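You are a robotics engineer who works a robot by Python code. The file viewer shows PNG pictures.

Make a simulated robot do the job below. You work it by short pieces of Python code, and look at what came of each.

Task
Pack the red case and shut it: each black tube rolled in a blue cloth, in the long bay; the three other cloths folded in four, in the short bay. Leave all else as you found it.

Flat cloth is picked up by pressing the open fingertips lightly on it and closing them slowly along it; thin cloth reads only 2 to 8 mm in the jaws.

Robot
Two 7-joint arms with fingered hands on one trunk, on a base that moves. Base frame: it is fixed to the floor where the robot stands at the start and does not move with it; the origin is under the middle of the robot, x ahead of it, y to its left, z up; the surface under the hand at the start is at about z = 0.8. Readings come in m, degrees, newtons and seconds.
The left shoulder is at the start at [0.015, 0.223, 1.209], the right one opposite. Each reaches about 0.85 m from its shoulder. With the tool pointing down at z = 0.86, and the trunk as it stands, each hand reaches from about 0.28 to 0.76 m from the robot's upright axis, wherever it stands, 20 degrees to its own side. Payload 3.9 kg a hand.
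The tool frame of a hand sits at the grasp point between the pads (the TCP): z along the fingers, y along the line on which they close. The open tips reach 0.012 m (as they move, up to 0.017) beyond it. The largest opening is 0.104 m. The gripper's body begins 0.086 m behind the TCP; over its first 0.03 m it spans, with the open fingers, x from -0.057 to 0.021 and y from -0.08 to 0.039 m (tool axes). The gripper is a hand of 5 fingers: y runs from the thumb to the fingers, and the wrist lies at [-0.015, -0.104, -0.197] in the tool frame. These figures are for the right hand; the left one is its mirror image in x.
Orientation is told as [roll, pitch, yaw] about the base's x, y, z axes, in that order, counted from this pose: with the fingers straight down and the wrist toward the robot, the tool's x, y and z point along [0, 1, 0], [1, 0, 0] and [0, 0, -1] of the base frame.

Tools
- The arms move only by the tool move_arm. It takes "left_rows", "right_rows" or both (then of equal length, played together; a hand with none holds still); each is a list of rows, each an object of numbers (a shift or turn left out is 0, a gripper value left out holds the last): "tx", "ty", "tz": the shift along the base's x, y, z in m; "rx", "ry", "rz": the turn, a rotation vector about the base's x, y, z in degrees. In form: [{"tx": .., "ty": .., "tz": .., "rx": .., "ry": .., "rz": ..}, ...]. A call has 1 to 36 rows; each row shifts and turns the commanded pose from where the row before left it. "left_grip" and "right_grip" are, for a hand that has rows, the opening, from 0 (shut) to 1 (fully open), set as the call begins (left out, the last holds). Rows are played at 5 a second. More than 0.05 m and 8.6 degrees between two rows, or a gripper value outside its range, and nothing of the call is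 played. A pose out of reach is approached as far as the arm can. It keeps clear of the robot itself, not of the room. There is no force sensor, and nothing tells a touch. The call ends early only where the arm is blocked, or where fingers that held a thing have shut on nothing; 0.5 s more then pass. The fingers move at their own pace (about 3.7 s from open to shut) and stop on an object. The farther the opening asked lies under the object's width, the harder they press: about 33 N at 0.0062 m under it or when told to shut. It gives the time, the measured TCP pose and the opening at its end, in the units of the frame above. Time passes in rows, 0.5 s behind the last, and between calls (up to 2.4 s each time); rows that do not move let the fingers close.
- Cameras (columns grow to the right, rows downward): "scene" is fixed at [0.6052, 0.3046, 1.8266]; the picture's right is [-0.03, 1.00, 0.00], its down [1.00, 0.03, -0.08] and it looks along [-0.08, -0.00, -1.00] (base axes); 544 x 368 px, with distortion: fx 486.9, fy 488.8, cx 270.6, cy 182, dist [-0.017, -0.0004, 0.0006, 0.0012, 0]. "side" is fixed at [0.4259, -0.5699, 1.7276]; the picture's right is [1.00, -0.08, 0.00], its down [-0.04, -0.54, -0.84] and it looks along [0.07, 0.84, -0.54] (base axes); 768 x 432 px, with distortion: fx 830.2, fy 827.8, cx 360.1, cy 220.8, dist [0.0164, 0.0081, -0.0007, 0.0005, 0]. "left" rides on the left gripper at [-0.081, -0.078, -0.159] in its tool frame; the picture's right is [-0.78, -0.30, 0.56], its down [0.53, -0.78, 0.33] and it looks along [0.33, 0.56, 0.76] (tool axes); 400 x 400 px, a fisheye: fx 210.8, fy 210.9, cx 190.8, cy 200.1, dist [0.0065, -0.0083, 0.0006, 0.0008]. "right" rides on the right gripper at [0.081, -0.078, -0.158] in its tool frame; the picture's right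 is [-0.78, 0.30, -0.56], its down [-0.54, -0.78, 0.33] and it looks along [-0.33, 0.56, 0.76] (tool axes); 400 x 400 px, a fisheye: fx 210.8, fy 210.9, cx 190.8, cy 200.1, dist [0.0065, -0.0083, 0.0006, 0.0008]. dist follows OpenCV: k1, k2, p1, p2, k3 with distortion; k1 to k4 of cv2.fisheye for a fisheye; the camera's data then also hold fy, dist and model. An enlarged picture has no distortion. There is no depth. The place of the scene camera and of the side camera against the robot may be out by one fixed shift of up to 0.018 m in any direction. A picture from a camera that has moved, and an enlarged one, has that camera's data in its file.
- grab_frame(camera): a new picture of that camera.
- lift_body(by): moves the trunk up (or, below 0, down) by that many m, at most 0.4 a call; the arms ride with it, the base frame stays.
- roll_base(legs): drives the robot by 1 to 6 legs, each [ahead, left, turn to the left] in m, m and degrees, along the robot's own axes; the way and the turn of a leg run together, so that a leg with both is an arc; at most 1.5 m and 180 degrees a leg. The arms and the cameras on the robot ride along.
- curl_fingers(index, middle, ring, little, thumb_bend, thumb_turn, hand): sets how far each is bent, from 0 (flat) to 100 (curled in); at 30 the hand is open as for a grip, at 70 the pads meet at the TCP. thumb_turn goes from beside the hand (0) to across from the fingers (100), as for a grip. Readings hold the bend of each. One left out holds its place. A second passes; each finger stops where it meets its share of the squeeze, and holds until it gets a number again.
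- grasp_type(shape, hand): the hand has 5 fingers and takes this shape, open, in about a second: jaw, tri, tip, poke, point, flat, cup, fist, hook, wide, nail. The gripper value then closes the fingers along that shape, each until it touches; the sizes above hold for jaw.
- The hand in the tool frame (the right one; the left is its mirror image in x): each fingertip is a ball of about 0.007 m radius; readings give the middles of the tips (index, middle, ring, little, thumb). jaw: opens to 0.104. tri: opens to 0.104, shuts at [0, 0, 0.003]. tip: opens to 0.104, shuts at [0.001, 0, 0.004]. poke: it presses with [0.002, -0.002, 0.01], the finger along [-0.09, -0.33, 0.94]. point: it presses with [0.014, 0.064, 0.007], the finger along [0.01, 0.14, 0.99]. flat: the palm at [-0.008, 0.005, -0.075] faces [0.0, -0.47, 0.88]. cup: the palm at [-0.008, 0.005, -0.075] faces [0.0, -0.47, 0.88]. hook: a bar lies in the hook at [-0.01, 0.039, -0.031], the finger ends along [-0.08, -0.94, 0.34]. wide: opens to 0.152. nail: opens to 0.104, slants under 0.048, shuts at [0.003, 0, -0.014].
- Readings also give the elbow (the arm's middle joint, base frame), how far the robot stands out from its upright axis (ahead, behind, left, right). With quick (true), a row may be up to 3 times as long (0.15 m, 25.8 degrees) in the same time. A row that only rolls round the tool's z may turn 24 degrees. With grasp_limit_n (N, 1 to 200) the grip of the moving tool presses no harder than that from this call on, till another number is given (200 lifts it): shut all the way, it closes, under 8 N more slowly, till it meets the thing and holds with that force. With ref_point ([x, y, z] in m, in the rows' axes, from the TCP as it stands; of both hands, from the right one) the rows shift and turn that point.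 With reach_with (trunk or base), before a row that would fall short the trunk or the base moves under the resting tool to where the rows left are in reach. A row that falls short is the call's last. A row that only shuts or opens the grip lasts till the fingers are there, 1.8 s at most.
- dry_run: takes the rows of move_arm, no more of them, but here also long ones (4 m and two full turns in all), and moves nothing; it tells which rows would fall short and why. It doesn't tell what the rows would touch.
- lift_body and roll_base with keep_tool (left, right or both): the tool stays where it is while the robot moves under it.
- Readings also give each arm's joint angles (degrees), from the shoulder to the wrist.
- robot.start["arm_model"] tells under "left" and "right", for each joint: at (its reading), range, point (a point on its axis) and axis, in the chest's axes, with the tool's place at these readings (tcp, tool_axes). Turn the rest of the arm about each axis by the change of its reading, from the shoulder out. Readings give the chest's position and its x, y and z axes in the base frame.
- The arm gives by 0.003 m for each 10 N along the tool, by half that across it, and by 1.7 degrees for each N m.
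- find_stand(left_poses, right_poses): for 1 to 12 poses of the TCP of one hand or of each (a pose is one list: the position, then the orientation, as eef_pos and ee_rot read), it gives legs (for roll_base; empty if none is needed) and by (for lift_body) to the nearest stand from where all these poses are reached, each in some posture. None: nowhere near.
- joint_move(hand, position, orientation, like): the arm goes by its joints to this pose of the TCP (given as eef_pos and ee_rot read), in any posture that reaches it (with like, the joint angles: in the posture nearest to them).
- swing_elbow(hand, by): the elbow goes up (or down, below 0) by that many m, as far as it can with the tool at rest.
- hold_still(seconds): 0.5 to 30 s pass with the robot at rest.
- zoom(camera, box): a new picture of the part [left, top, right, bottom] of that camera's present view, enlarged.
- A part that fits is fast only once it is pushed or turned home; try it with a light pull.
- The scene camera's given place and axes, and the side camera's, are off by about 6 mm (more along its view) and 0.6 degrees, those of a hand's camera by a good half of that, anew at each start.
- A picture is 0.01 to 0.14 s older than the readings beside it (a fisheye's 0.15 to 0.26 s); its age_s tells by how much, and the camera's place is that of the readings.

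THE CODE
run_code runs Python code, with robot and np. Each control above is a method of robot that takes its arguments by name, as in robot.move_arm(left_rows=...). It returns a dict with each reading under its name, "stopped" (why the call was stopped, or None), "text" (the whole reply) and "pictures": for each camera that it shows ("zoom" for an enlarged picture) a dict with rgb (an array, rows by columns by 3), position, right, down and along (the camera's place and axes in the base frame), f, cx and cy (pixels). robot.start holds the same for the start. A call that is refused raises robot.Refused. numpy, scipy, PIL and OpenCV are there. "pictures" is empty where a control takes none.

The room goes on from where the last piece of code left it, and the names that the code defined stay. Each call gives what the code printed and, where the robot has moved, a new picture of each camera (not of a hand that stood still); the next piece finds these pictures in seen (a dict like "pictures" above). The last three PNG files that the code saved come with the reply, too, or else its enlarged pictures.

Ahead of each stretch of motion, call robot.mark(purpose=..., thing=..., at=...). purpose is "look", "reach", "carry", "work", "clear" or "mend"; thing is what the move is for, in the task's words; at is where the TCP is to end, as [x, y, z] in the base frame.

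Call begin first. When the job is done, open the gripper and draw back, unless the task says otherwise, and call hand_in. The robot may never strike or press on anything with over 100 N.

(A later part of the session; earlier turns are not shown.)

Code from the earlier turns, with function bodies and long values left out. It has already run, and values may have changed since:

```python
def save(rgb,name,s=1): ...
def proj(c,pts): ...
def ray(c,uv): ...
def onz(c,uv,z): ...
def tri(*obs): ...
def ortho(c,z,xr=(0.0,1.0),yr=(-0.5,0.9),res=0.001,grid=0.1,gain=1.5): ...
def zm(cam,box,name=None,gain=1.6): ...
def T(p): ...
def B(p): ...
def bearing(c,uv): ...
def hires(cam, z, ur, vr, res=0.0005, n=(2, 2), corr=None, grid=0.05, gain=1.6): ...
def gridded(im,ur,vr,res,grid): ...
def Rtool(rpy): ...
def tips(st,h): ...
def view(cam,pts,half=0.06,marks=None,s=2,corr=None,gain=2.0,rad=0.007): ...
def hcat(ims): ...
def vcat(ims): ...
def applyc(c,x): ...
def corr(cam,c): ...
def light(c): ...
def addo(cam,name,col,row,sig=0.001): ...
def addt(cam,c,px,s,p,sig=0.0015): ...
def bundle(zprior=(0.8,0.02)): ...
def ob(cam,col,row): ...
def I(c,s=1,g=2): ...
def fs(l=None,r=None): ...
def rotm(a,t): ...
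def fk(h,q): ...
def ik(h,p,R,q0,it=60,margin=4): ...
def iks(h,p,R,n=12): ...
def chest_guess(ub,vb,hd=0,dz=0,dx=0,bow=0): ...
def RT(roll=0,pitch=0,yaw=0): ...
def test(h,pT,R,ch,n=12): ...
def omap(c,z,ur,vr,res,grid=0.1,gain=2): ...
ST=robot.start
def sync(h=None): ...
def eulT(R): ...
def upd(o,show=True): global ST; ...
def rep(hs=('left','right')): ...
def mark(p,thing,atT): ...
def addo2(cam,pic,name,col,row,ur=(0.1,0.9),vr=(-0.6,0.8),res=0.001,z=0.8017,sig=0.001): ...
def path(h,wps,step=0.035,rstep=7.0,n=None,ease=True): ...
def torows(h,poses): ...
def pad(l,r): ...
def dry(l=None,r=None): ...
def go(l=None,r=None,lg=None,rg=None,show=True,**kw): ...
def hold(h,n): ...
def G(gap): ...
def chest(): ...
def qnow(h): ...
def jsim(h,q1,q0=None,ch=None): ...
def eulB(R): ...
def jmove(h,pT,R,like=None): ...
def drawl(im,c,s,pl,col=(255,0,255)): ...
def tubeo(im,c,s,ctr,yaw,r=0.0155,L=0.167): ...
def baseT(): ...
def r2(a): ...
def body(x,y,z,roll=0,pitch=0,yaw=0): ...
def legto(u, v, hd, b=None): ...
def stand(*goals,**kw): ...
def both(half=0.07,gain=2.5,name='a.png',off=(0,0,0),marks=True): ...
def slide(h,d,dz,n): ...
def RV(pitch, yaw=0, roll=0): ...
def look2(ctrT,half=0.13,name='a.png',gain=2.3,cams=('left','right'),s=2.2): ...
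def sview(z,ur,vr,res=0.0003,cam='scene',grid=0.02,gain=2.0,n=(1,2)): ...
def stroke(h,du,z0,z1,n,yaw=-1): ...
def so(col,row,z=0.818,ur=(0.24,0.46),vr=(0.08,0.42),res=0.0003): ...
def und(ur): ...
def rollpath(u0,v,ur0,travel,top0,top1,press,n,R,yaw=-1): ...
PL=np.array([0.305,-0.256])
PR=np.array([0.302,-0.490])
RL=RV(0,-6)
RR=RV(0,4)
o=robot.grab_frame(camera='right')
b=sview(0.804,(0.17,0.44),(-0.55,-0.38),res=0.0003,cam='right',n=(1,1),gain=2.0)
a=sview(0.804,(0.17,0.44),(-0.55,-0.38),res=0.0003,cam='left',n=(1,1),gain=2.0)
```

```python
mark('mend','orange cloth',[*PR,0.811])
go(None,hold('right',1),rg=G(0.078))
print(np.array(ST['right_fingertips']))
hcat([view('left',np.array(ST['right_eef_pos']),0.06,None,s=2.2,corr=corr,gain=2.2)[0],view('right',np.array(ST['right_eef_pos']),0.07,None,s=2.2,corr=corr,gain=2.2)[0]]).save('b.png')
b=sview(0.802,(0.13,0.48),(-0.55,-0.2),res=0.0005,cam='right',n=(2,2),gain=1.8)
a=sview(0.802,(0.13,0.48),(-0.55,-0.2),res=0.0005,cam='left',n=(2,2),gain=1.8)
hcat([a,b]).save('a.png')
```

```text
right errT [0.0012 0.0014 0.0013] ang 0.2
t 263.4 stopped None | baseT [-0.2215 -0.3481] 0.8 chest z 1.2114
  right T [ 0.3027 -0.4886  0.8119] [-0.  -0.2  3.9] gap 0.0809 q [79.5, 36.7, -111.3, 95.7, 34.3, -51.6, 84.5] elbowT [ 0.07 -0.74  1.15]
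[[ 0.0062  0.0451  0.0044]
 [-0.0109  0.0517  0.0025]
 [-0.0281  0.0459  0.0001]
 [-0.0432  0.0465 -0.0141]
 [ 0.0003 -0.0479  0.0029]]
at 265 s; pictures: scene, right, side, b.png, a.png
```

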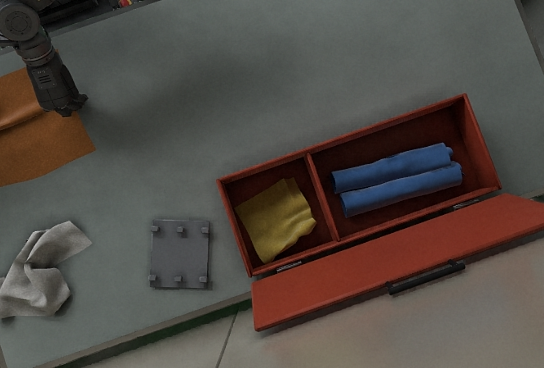

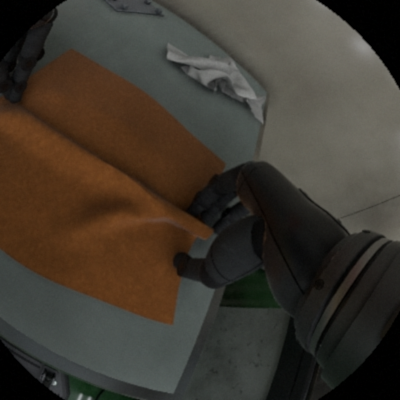

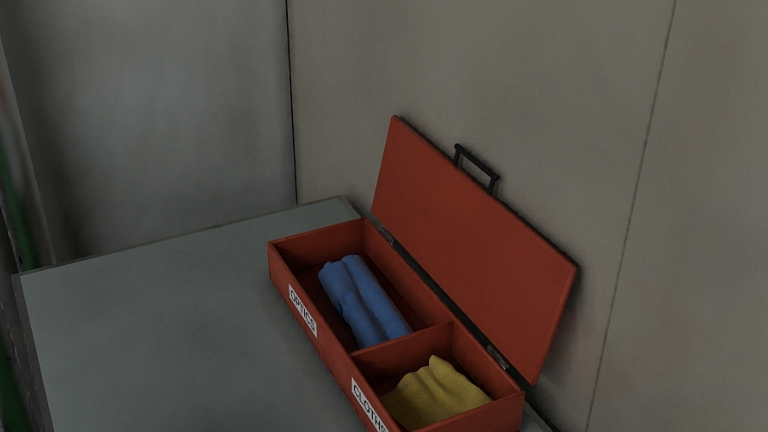

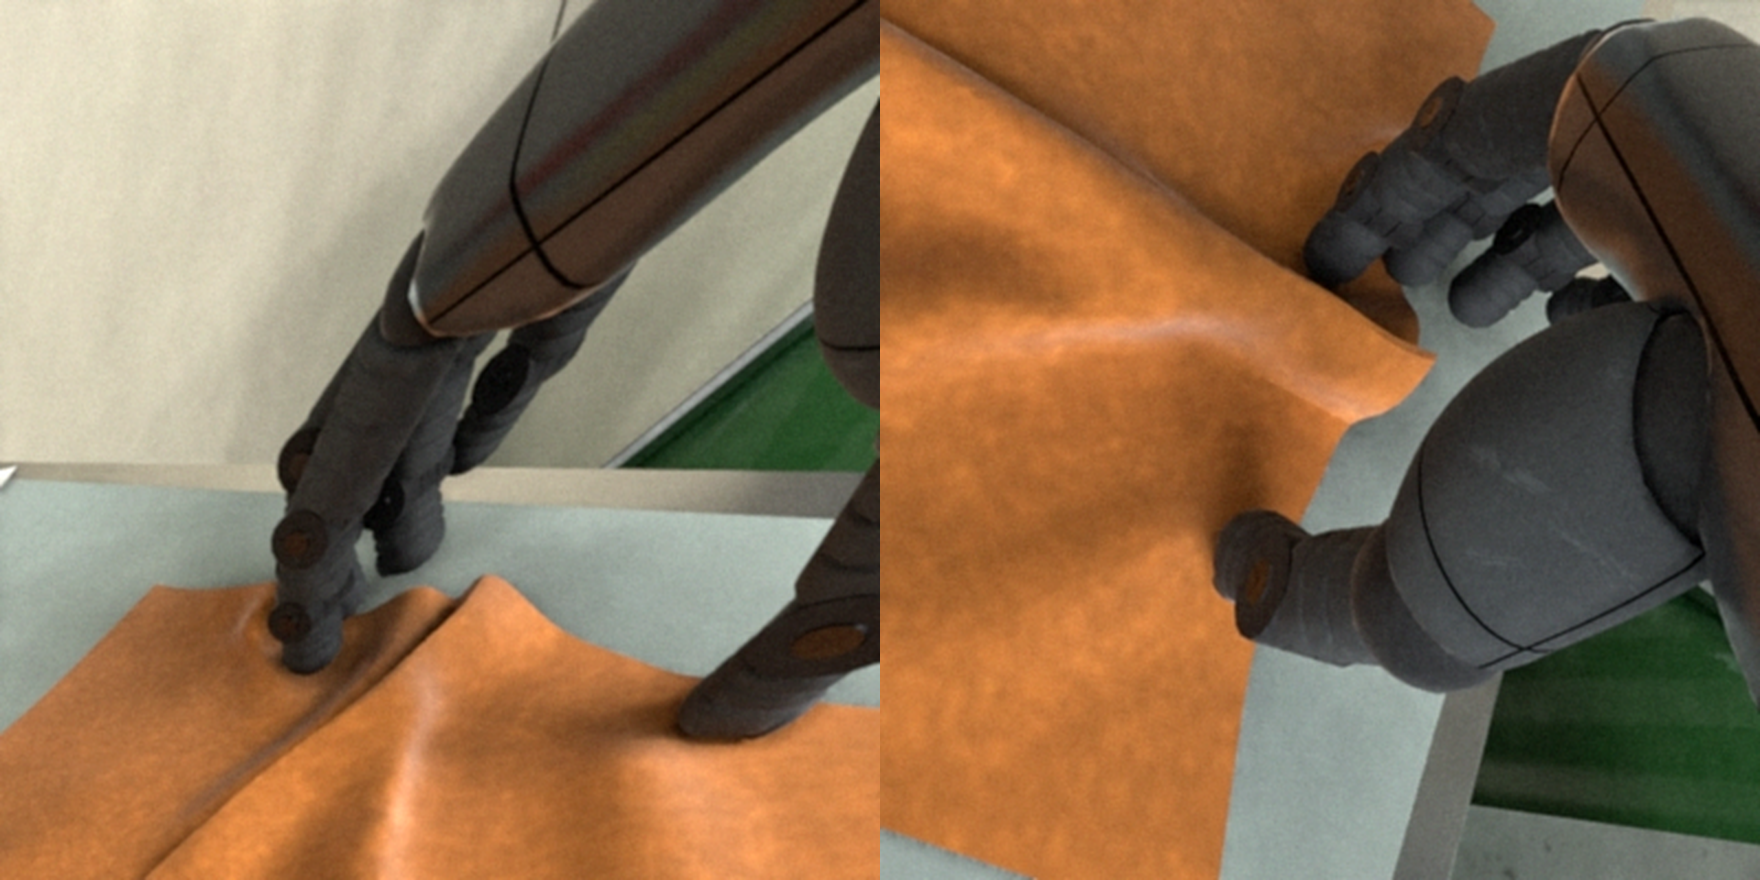

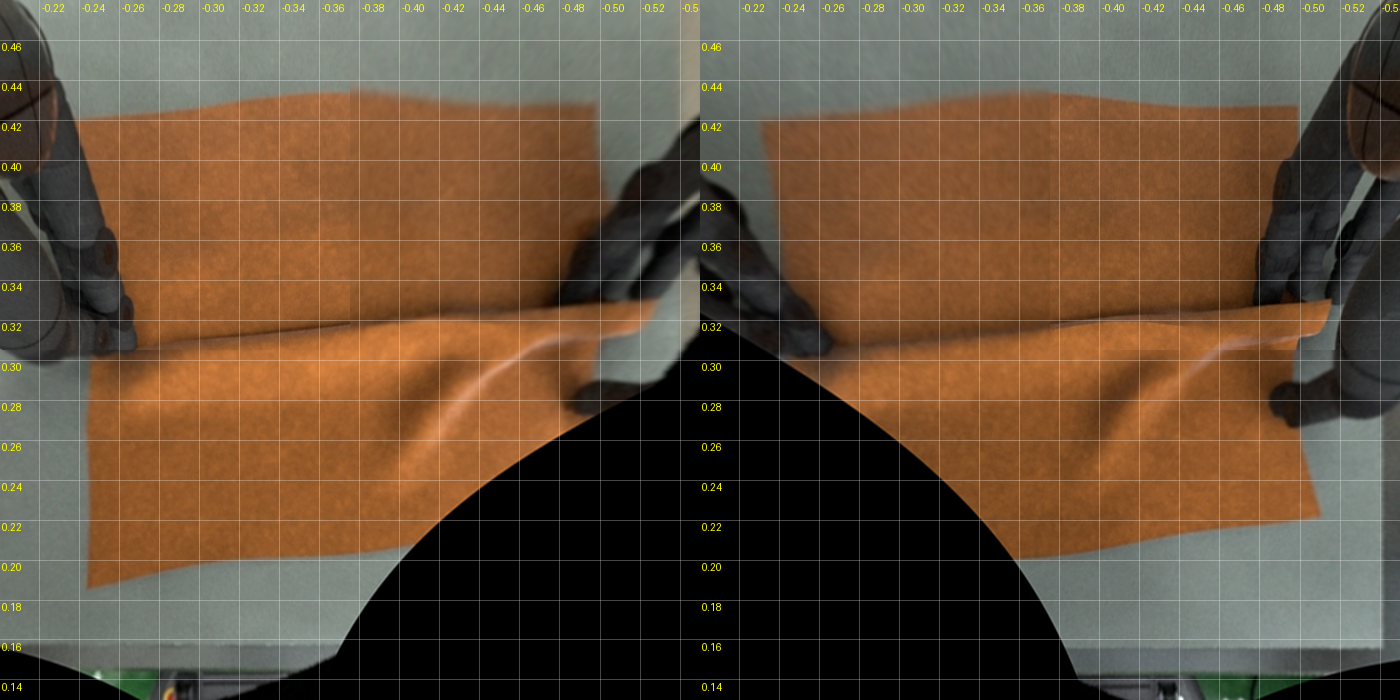

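```python
o=robot.dry_run(right_rows=[{'tz':0.001}]);print(o['text']);print(o.keys())
hcat([view('left',np.array(ST['right_eef_pos']),0.06,tips(ST,'right'),s=2.2,corr=corr,gain=2.2)[0],view('right',np.array(ST['right_eef_pos']),0.07,tips(ST,'right'),s=2.2,corr=corr,gain=2.2)[0]]).save('b.png')
print({k:v for k,v in ST.items() if k!='text'});print(ST['text'])
```

```text
2, 0.9282, 0.0002], [0.017, 0.0066, 0.9998]], 'pictures': {'scene': {'position': array([0.6052, 0.3046, 1.8266]), 'right': array([-0.0305,  0.9995,  0.    ]), 'down': array([ 0.9964,  0.0304, -0.0792]), 'along': array([-0.0792, -0.0024, -0.9969]), 'f': 486.9, 'cx': 270.6, 'cy': 182.0, 'fy': 488.8, 'dist': array([-0.017 , -0.0004,  0.0006,  0.0012,  0.    ]), 'model': 'radial', 'age_s': 0.056, 'rgb': array([[[ 32,  33,  31],
        [ 32,  33,  32],
        [ 31,  33,  31],
        ...,
        [ 57,  60,  55],
        [ 58,  61,  56],
        [ 58,  59,  55]],

       [[ 33,  34,  33],
        [ 34,  34,  34],
        [ 35,  35,  34],
        ...,
        [ 56,  59,  55],
        [ 57,  59,  55],
        [ 57,  58,  54]],

       [[ 30,  32,  31],
        [ 32,  33,  31],
        [ 35,  35,  33],
        ...,
        [ 58,  61,  58],
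        [ 59,  62,  57],
        [ 59,  62,  57]],

       ...,

       [[ 86,  84,  74],
        [ 82,  78,  70],
        [ 81,  77,  69],
        ...,
        [115, 110,  98],
        [117, 113, 101],
        [115, 110,  98]],

       [[ 84,  81,  72],
        [ 84,  81,  72],
        [ 83,  79,  69],
        ...,
        [115, 109,  98],
        [117, 111, 100],
        [117, 111,  99]],

       [[ 78,  77,  65],
        [ 84,  82,  71],
        [ 82,  79,  69],
        ...,
        [116, 109,  99],
        [115, 109,  98],
        [117, 111,  99]]], shape=(368, 544, 3), dtype=uint8)}, 'right': {'position': array([0.3552, 0.1273, 1.308 ]), 'right': array([ 0.2969, -0.7764,  0.5559]), 'down': array([-0.7772, -0.5347, -0.3316]), 'along': array([ 0.5548, -0.3336, -0.7622]), 'f': 210.8, 'cx': 190.8, 'cy': 200.1, 'fy': 210.9, 'dist': array([ 0.0065, -0.0083,  0.0006,  0.0008]), 'model': 'fisheye', 'age_s': 0.184, 'rgb': array([[[0, 0, 0],
        [0, 0, 0],
        [2, 2, 2],
        ...,
        [0, 0, 0],
        [0, 1, 0],
        [2, 1, 2]],

       [[2, 1, 2],
        [1, 1, 1],
        [1, 1, 1],
        ...,
        [0, 0, 0],
        [0, 0, 0],
        [0, 0, 0]],

       [[0, 0, 0],
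        [0, 0, 0],
        [0, 0, 1],
        ...,
        [0, 0, 0],
        [0, 0, 0],
        [0, 0, 0]],

       ...,

       [[1, 0, 0],
        [0, 0, 1],
        [0, 0, 0],
        ...,
        [0, 0, 0],
        [0, 0, 0],
        [0, 0, 0]],

       [[1, 1, 2],
        [0, 0, 1],
        [0, 1, 1],
        ...,
        [0, 0, 0],
        [1, 1, 1],
        [2, 1, 2]],

       [[1, 1, 1],
        [1, 1, 1],
        [0, 0, 0],
        ...,
        [0, 0, 0],
        [2, 1, 1],
        [3, 1, 3]]], shape=(400, 400, 3), dtype=uint8)}, 'left': {'position': array([0.2935, 0.3498, 1.3227]), 'right': array([-0.2962, -0.7766, -0.5561]), 'down': array([-0.7776,  0.5342, -0.3318]), 'along': array([ 0.5546,  0.3342, -0.762 ]), 'f': 210.8, 'cx': 190.8, 'cy': 200.1, 'fy': 210.9, 'dist': array([ 0.0065, -0.0083,  0.0006,  0.0008]), 'model': 'fisheye', 'age_s': 0.208, 'rgb': array([[[0, 1, 1],
        [0, 1, 2],
        [2, 2, 3],
        ...,
        [0, 0, 0],
        [1, 1, 0],
        [2, 4, 2]],

       [[1, 1, 2],
        [0, 1, 1],
        [1, 2, 1],
        ...,
        [0, 0, 0],
        [0, 1, 0],
        [0, 2, 1]],

       [[1, 0, 1],
        [1, 1, 1],
        [1, 1, 1],
        ...,
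        [0, 0, 0],
        [0, 0, 0],
        [0, 0, 0]],

       ...,

       [[0, 0, 0],
        [1, 0, 1],
        [2, 1, 1],
        ...,
        [0, 0, 0],
        [0, 0, 1],
        [0, 0, 0]],

       [[2, 0, 1],
        [1, 1, 1],
        [1, 0, 0],
        ...,
        [0, 0, 0],
        [0, 0, 0],
        [0, 0, 0]],

       [[1, 0, 0],
        [1, 0, 0],
        [0, 0, 0],
        ...,
        [0, 0, 0],
        [0, 0, 0],
        [1, 0, 0]]], shape=(400, 400, 3), dtype=uint8)}, 'side': {'position': array([ 0.4259, -0.5699,  1.7276]), 'right': array([ 0.9966, -0.0826,  0.    ]), 'down': array([-0.045 , -0.5423, -0.839 ]), 'along': array([ 0.0693,  0.8361, -0.5442]), 'f': 830.2, 'cx': 360.1, 'cy': 220.8, 'fy': 827.8, 'dist': array([ 0.0164,  0.0081, -0.0007,  0.0005,  0.    ]), 'model': 'radial', 'age_s': 0.035, 'rgb': array([[[ 46,  46,  43],
        [ 44,  44,  41],
        [ 43,  46,  41],
        ...,
        [106, 101,  92],
        [105, 101,  91],
        [105, 102,  92]],

       [[ 48,  48,  44],
        [ 46,  47,  43],
        [ 46,  46,  42],
        ...,
        [106, 101,  92],
        [104, 100,  91],
        [104, 100,  90]],

       [[ 48,  48,  45],
        [ 46,  46,  43],
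        [ 44,  43,  40],
        ...,
        [105, 100,  91],
        [104, 100,  90],
        [103,  99,  89]],

       ...,

       [[ 60,  64,  61],
        [ 64,  68,  65],
        [ 65,  69,  67],
        ...,
        [101,  99,  90],
        [ 99,  98,  88],
        [101,  96,  88]],

       [[ 61,  65,  63],
        [ 62,  66,  64],
        [ 69,  73,  70],
        ...,
        [ 99,  97,  88],
        [100,  97,  89],
        [100,  98,  89]],

       [[ 60,  64,  62],
        [ 62,  64,  63],
        [ 66,  69,  67],
        ...,
        [ 98,  95,  87],
        [100,  97,  89],
        [101,  98,  90]]], shape=(432, 768, 3), dtype=uint8)}}, 'arm_model': {'left': {'at': [24.27, 83.02, 13.33, 116.0, 83.64, -92.52, 24.23], 'range': [[-66.0, 170.0], [-23.0, 147.0], [-147.0, 147.0], [2.0, 144.0], [-164.0, 164.0], [-115.0, 115.0], [-172.0, 172.0]], 'point': [[0.0394, 0.1509, 0.0009], [0.0394, 0.2204, 0.0011], [0.0443, 0.318, -0.0096], [0.0716, 0.5462, -0.0223], [0.1463, 0.5245, 0.0387], [0.2882, 0.4399, 0.161], [0.3221, 0.4401, 0.1177]], 'axis': [[0.0, -1.0, -0.0022], [0.9114, -0.0008, 0.4116], [-0.05, -0.9928, 0.1086], [0.6077, -0.1165, -0.7856], [-0.6905, 0.4113, -0.5951], [-0.3227, -0.9114, -0.2554], [-0.6165, -0.0024, 0.7874]], 'slides': [False, False, False, False, False, False, False], 'tcp': [0.3963, 0.4255, -0.0343], 'tool_axes': [[-0.0005, 1.0, 0.0026], [0.9998, 0.0005, 0.0185], [0.0185, 0.0026, -0.9998]]}, 'right': {'at': [114.41, 12.4, -89.45, 102.61, -103.48, 90.5, -89.88], 'range': [[-66.0, 170.0], [-23.0, 147.0], [-147.0, 147.0], [2.0, 144.0], [-164.0, 164.0], [-115.0, 115.0], [-172.0, 172.0]], 'point': [[0.0394, -0.1561, 0.0003], [0.0394, -0.2257, 0.0001], [0.1268, -0.2468, 0.0398], [0.3345, -0.2767, 0.1344], [0.352, -0.1799, 0.1436], [0.3505, 0.0257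, 0.1455], [0.3844, 0.0258, 0.1021]], 'axis': [[0.0, -1.0, -0.0022], [0.4138, 0.002, -0.9104], [0.8891, -0.2156, 0.4037], [-0.4157, -0.0114, 0.9094], [-0.0073, 0.9999, 0.0092], [-0.7876, -0.0001, -0.6162], [0.6162, 0.0029, -0.7876]], 'slides': [False, False, False, False, False, False, False], 'tcp': [0.4585, 0.0414, -0.0498], 'tool_axes': [[-0.0002, 1.0, 0.0036], [0.9998, 0.0001, 0.0182], [0.0182, 0.0036, -0.9998]]}}, "right joints allow a turn about the tool's z of": [140.0, -40.0], "left joints allow a turn about the tool's z of": [40.0, -120.0]}
time: 263.4
left_eef_pos: [0.3764, -0.13, 0.8117]
left_ee_rot: [-0.1, 0.0, 14.7]
left_finger_gap: 0.0
left_shape: jaw
left_bend: [70.0, 71.0, 71.0, 72.0, 72.0, 100.0]
left_fingertips: [[-0.0072, 0.0023, 0.0036], [0.0076, 0.0015, 0.0027], [0.0285, 0.0001, 0.0014], [0.0435, 0.0021, -0.0113], [-0.0004, 0.001, 0.0008]]
left_joint angles: [67.7, 29.1, -93.9, 90.6, 32.6, -59.1, 72.3]
left_elbow: [0.045, 0.043, 1.093]
right_eef_pos: [0.4571, -0.3485, 0.8119]
right_ee_rot: [0.0, -0.2, 24.8]
right_finger_gap: 0.0809
right_shape: jaw
right_bend: [41.0, 36.0, 41.0, 41.0, 40.0, 99.0]
right_fingertips: [[0.0062, 0.0451, 0.0044], [-0.0109, 0.0517, 0.0025], [-0.0281, 0.0459, 0.0001], [-0.0432, 0.0465, -0.0141], [0.0003, -0.0479, 0.0029]]
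right_joint angles: [79.5, 36.7, -111.3, 95.7, 34.3, -51.6, 84.5]
right_elbow: [0.327, -0.672, 1.15]
right joints allow a turn about the tool's z of: [140.0, -40.0]
trunk travel left (down, up): [-0.325, 0.067]
robot x, y, heading: [-0.0828, -0.4042, 21.7]
stands out: [0.6, 0.35, 0.43, 0.48]
chest position: [-0.1066, -0.4112, 1.2114]
chest axes: [[0.9281, 0.372, -0.0182], [-0.372, 0.9282, 0.0002], [0.017, 0.0066, 0.9998]]
at 265 s; pictures: scene, side, b.png
```

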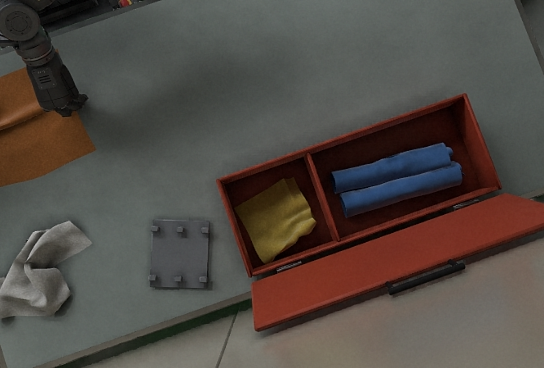

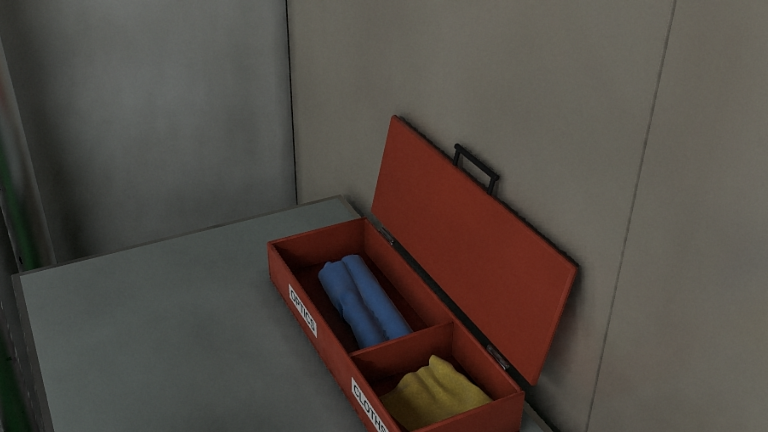

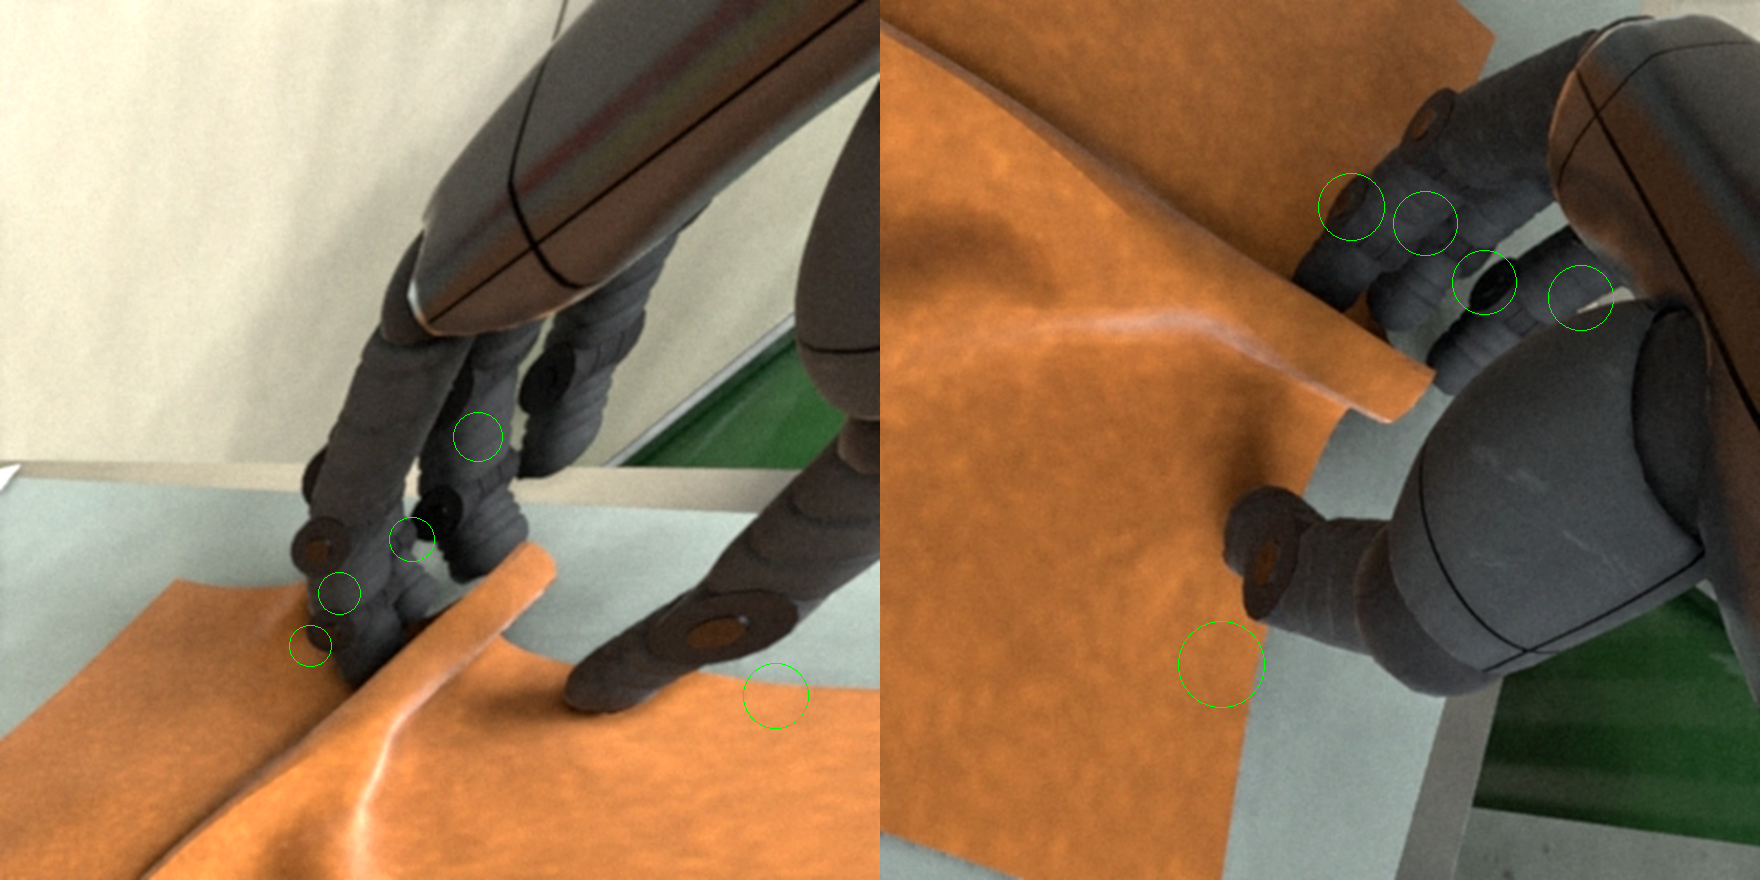

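```python
o=robot.dry_run(right_rows=[{'tz':0.001}]);print(o['text'][:1500]);print(list(o.keys()))
imL,cL=view('left',B([0.305,-0.495,0.815]),0.045,None,s=2.3,corr=corr,gain=2.2)
imR,cR=view('right',B([0.305,-0.495,0.815]),0.05,None,s=2.3,corr=corr,gain=2.2)
hcat([imL,imR]).save('b.png');print(imL.size,imR.size)
```

```text
every row is in reach
right fingertips at the last pose, as now bent (base frame): [[0.477, -0.333, 0.808], [0.49, -0.346, 0.809], [0.49, -0.363, 0.812], [0.498, -0.377, 0.824], [0.434, -0.359, 0.81]]
['stopped', 'text', 'every row is in reach', 'right fingertips at the last pose, as now bent (base frame)', 'pictures']
(919, 919) (919, 919)
at 265 s; pictures: scene, side, b.png
```

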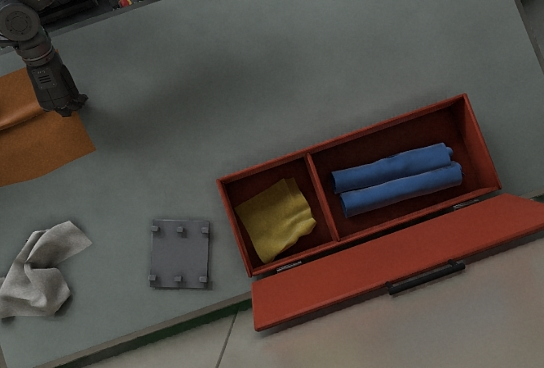

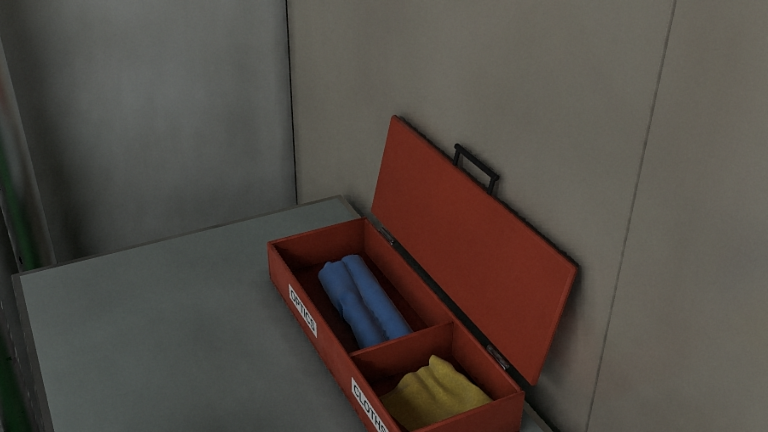

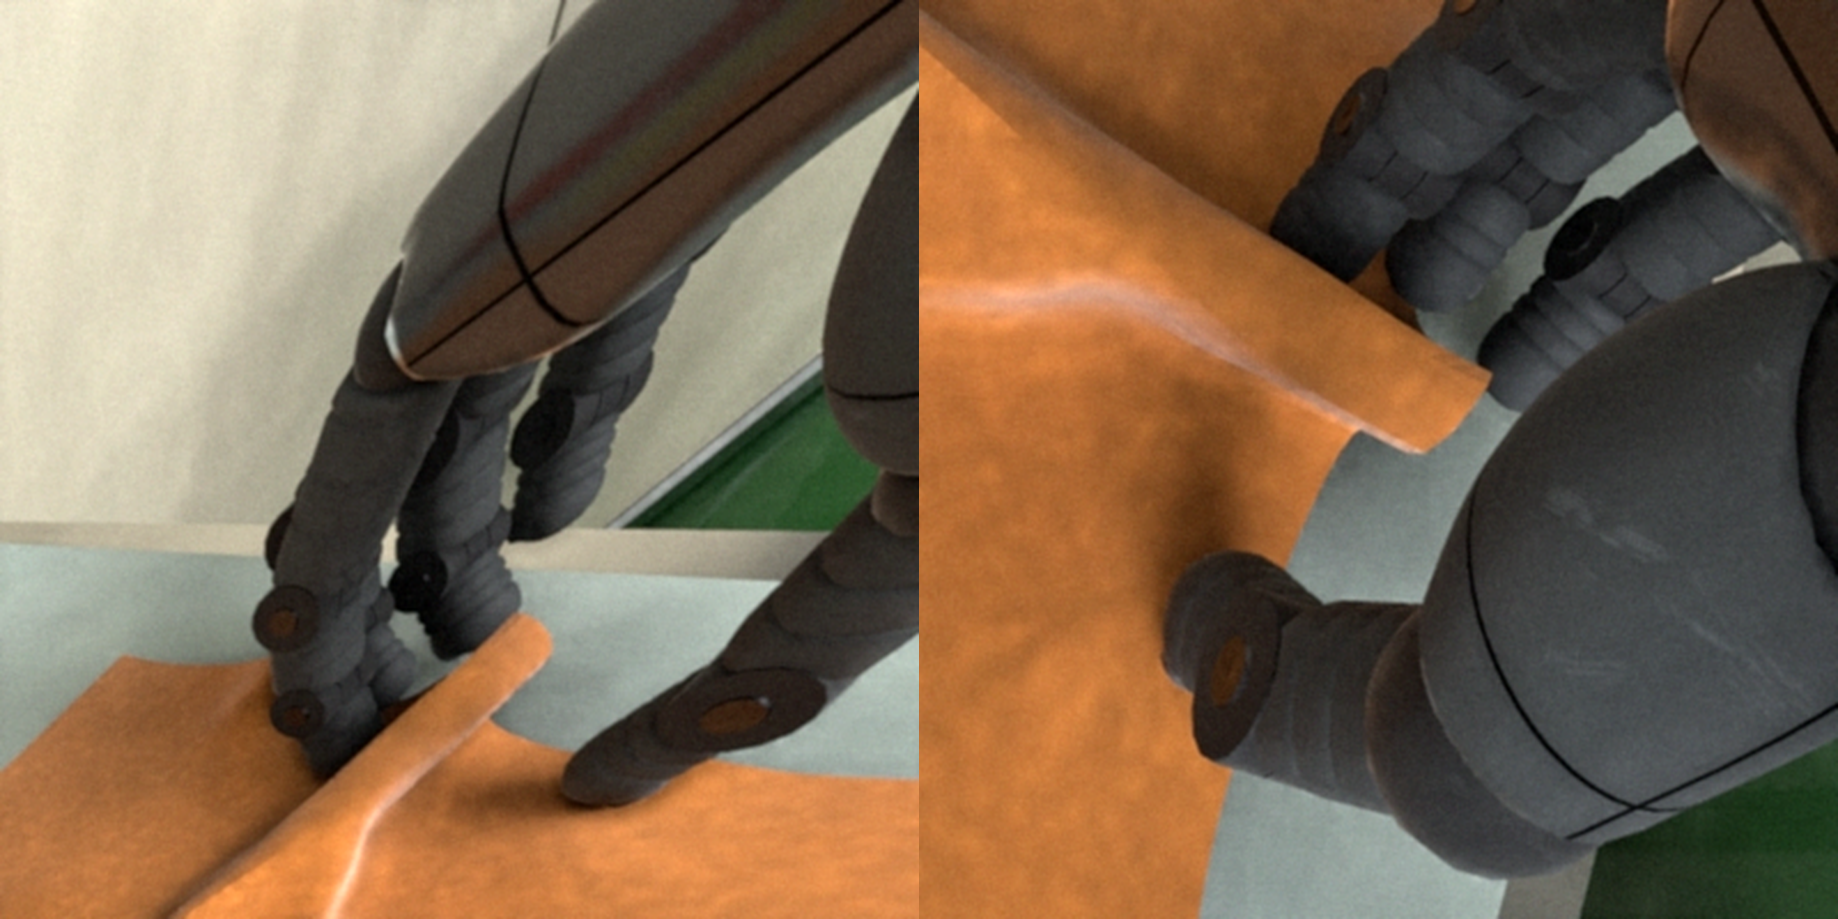

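```python
RR2=RV(-2,4)
r=path('right',[([0.305,-0.489,0.832],RR),([0.288,-0.485,0.843],RR),([0.262,-0.478,0.830],RR2)],n=6)
l=path('left',[([*PL,0.829],RL)],n=6)
if dry(l,r):
    mark('mend','orange cloth',[0.262,-0.478,0.830])
    go(l,r,rg=G(0.034))
print(np.array(ST['right_fingertips']),np.array(ST['left_fingertips']))
hcat([view('left',np.array(ST['left_eef_pos']),0.06,None,s=2.2,corr=corr,gain=2.2)[0],view('right',np.array(ST['left_eef_pos']),0.05,None,s=2.2,corr=corr,gain=2.2)[0]]).save('b.png')
b=sview(0.802,(0.13,0.48),(-0.55,-0.2),res=0.0005,cam='right',n=(2,2),gain=1.8)
a=sview(0.802,(0.13,0.48),(-0.55,-0.2),res=0.0005,cam='left',n=(2,2),gain=1.8)
hcat([a,b]).save('a.png')
```

```text
DRY 6 rows: every row is in reach
   left errT [-0.0004 -0.     -0.0093] ang 0.3
   !! time: 265.7
left_eef_pos: [0.3759, -0.1305, 0.8197]
left_ee_rot: [-0.1, 0.1, 14.6]
left_finger_gap: 0.0
left_shape: jaw
left_bend: [70.0, 71.0, 71.0, 72.0, 72.0, 100.0]
left_fingertips: [[-0.0072, 0.0023, 0.0036], [0.0076, 0.0015, 0.0027], [0.0285, 0.0001, 0.0014], [0.0435, 0.0021, -0.0113], [-0.0004, 0.001, 0.0008]]
left_joint angles: [68.4, 29.6, -93.5, 91.8, 33.3, -60.1, 72.1]
left_elbow: [0.04
   right errT [ 0.0328 -0.008   0.0112] ang 1.9
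   !! time: 265.7
left_eef_pos: [0.3759, -0.1305, 0.8197]
left_ee_rot: [-0.1, 0.1, 14.6]
left_finger_gap: 0.0
left_shape: jaw
left_bend: [70.0, 71.0, 71.0, 72.0, 72.0, 100.0]
left_fingertips: [[-0.0072, 0.0023, 0.0036], [0.0076, 0.0015, 0.0027], [0.0285, 0.0001, 0.0014], [0.0435, 0.0021, -0.0113], [-0.0004, 0.001, 0.0008]]
left_joint angles: [68.4, 29.6, -93.5, 91.8, 33.3, -60.1, 72.1]
left_elbow: [0.04
t 265.7 stopped stopped in row 4 (right hand): the held thing left the tool; the commanded pose is now the measured one | baseT [-0.2215 -0.3481] 0.8 chest z 1.2109
  left T [ 0.3046 -0.256   0.8197] [-0.1  0.1 -6.3] gap 0.0 q [68.4, 29.6, -93.5, 91.8, 33.3, -60.1, 72.1] elbowT [0.06 0.03 1.1 ]
  right T [ 0.2948 -0.486   0.8412] [ 0.  -0.1  3.9] gap 0.034 q [83.4, 38.2, -111.5, 100.6, 37.1, -54.7, 84.4] elbowT [ 0.07 -0.75  1.17]
[[ 0.006   0.0258  0.0044]
 [-0.0114  0.024   0.0028]
 [-0.027   0.0256  0.0007]
 [-0.0427  0.0252 -0.0122]
 [-0.0004 -0.0279  0.0042]] [[-0.0072  0.0023  0.0036]
 [ 0.0076  0.0015  0.0027]
 [ 0.0285  0.0001  0.0014]
 [ 0.0435  0.0021 -0.0113]
 [-0.0004  0.001   0.0008]]
at 266 s; pictures: scene, right, left, side, b.png, a.png
```

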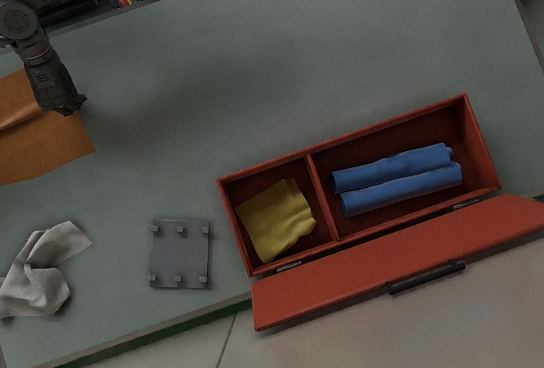

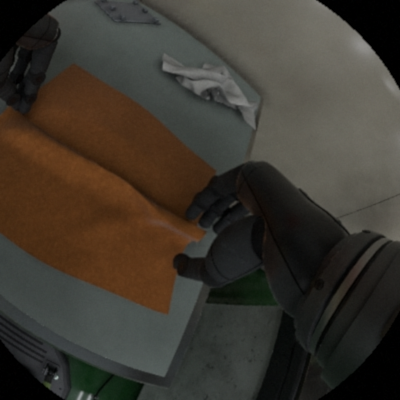

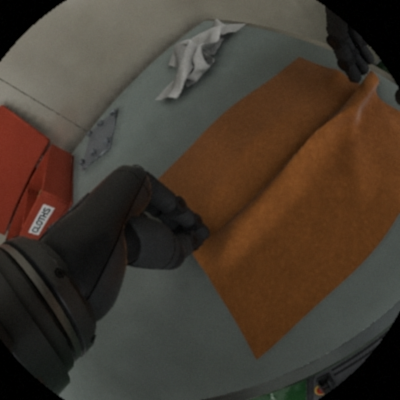

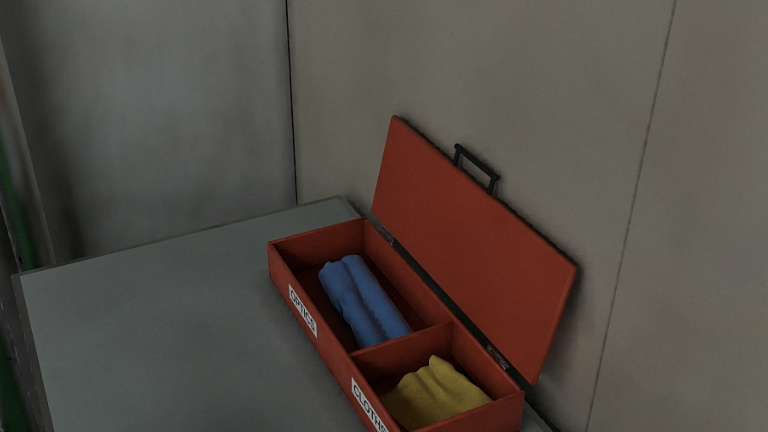

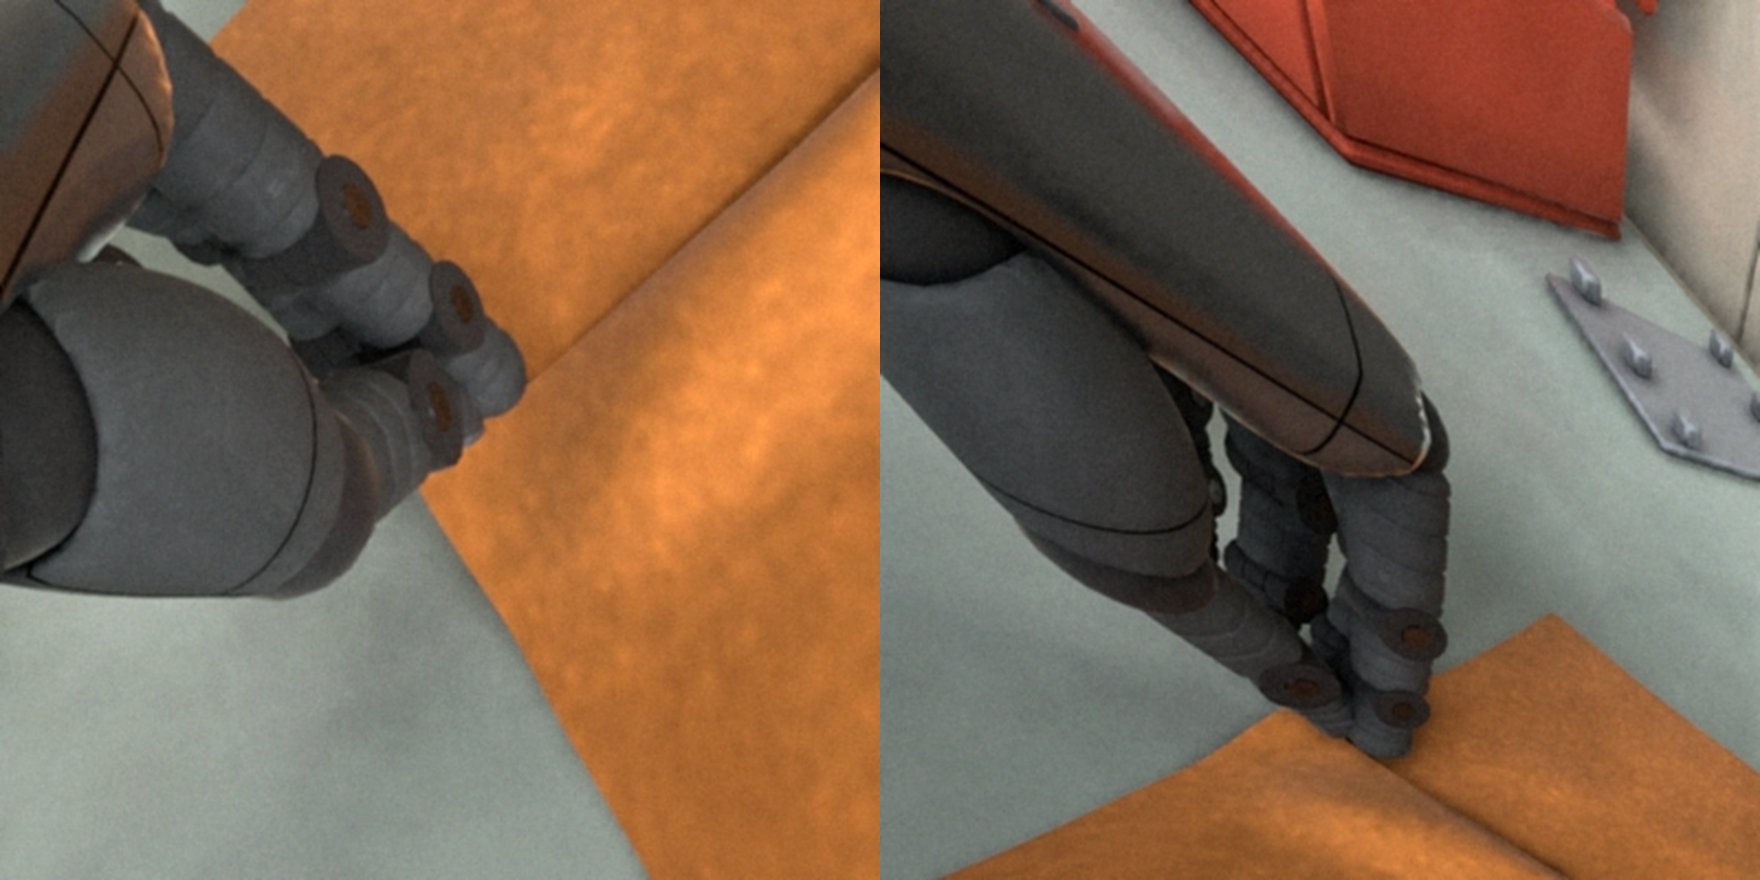

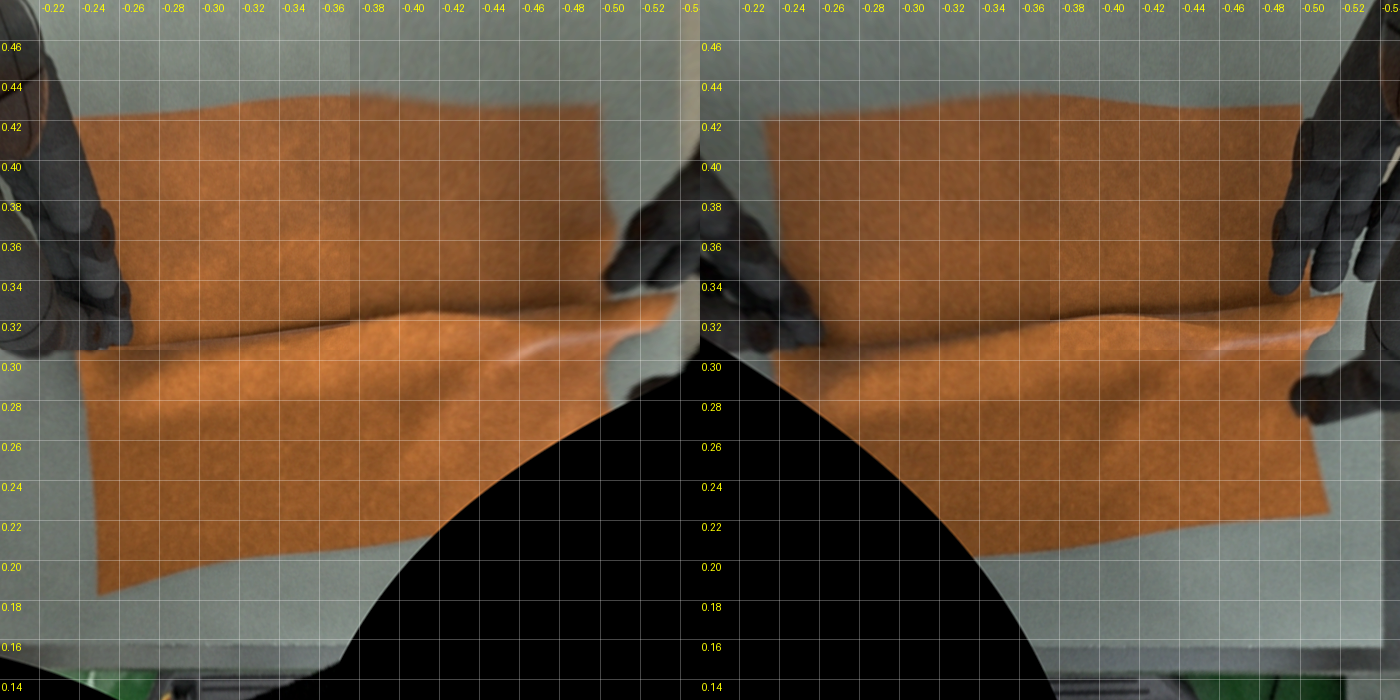

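```python
sync()
RR2=RV(-2,4)
r=path('right',[([0.268,-0.480,0.838],RR2),([0.257,-0.478,0.822],RR2),([0.256,-0.478,0.8110],RR2)],n=5)
l=path('left',[([0.285,-0.262,0.830],RL),([0.252,-0.274,0.824],RL),([0.246,-0.276,0.8112],RL)],n=5)
r+=[(B([0.256-0.060*k,-0.478+0.008*k,0.8110]),RR2) for k in (0,0.15,0.35,0.6,0.85,1)]
l+=[(B([0.246-0.033*k,-0.276+0.008*k,0.8112]),RL) for k in (0,0.15,0.35,0.6,0.85,1)]
if dry(l,r):
    mark('mend','orange cloth',[0.196,-0.470,0.811])
    go(l,r)
print(np.array(ST['right_fingertips']),np.array(ST['left_fingertips']))
b=sview(0.802,(0.13,0.48),(-0.55,-0.2),res=0.0005,cam='right',n=(2,2),gain=1.8)
a=sview(0.802,(0.13,0.48),(-0.55,-0.2),res=0.0005,cam='left',n=(2,2),gain=1.8)
hcat([a,b]).save('a.png')
```

```text
DRY 11 rows: every row is in reach
   left errT [-0.0001 -0.0001  0.001 ] ang 0.3
   right errT [0.0014 0.0009 0.0025] ang 0.1
t 268.8 stopped None | baseT [-0.2215 -0.3481] 0.8 chest z 1.2104
  left T [ 0.2129 -0.2681  0.8122] [-0.1 -0.  -6.3] gap 0.0 q [63.4, 33.4, -95.5, 109.6, 23.4, -70.9, 83.1] elbowT [0.04 0.05 1.08]
  right T [ 0.1974 -0.4691  0.8135] [-0.1 -2.1  4. ] gap 0.0343 q [75.9, 40.7, -113.7, 117.4, 19.8, -67.3, 99.0] elbowT [ 0.05 -0.76  1.14]
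[[ 0.006   0.0244  0.0032]
 [-0.0114  0.024   0.0028]
 [-0.027   0.0256  0.0007]
 [-0.0427  0.0252 -0.0122]
 [-0.0004 -0.0263  0.0026]] [[-0.0063 -0.0021  0.0022]
 [ 0.0122  0.0054  0.004 ]
 [ 0.0285  0.0001  0.0014]
 [ 0.0429  0.0005 -0.0123]
 [ 0.0026  0.0039 -0.0008]]
at 270 s; pictures: scene, right, left, side, a.png
```

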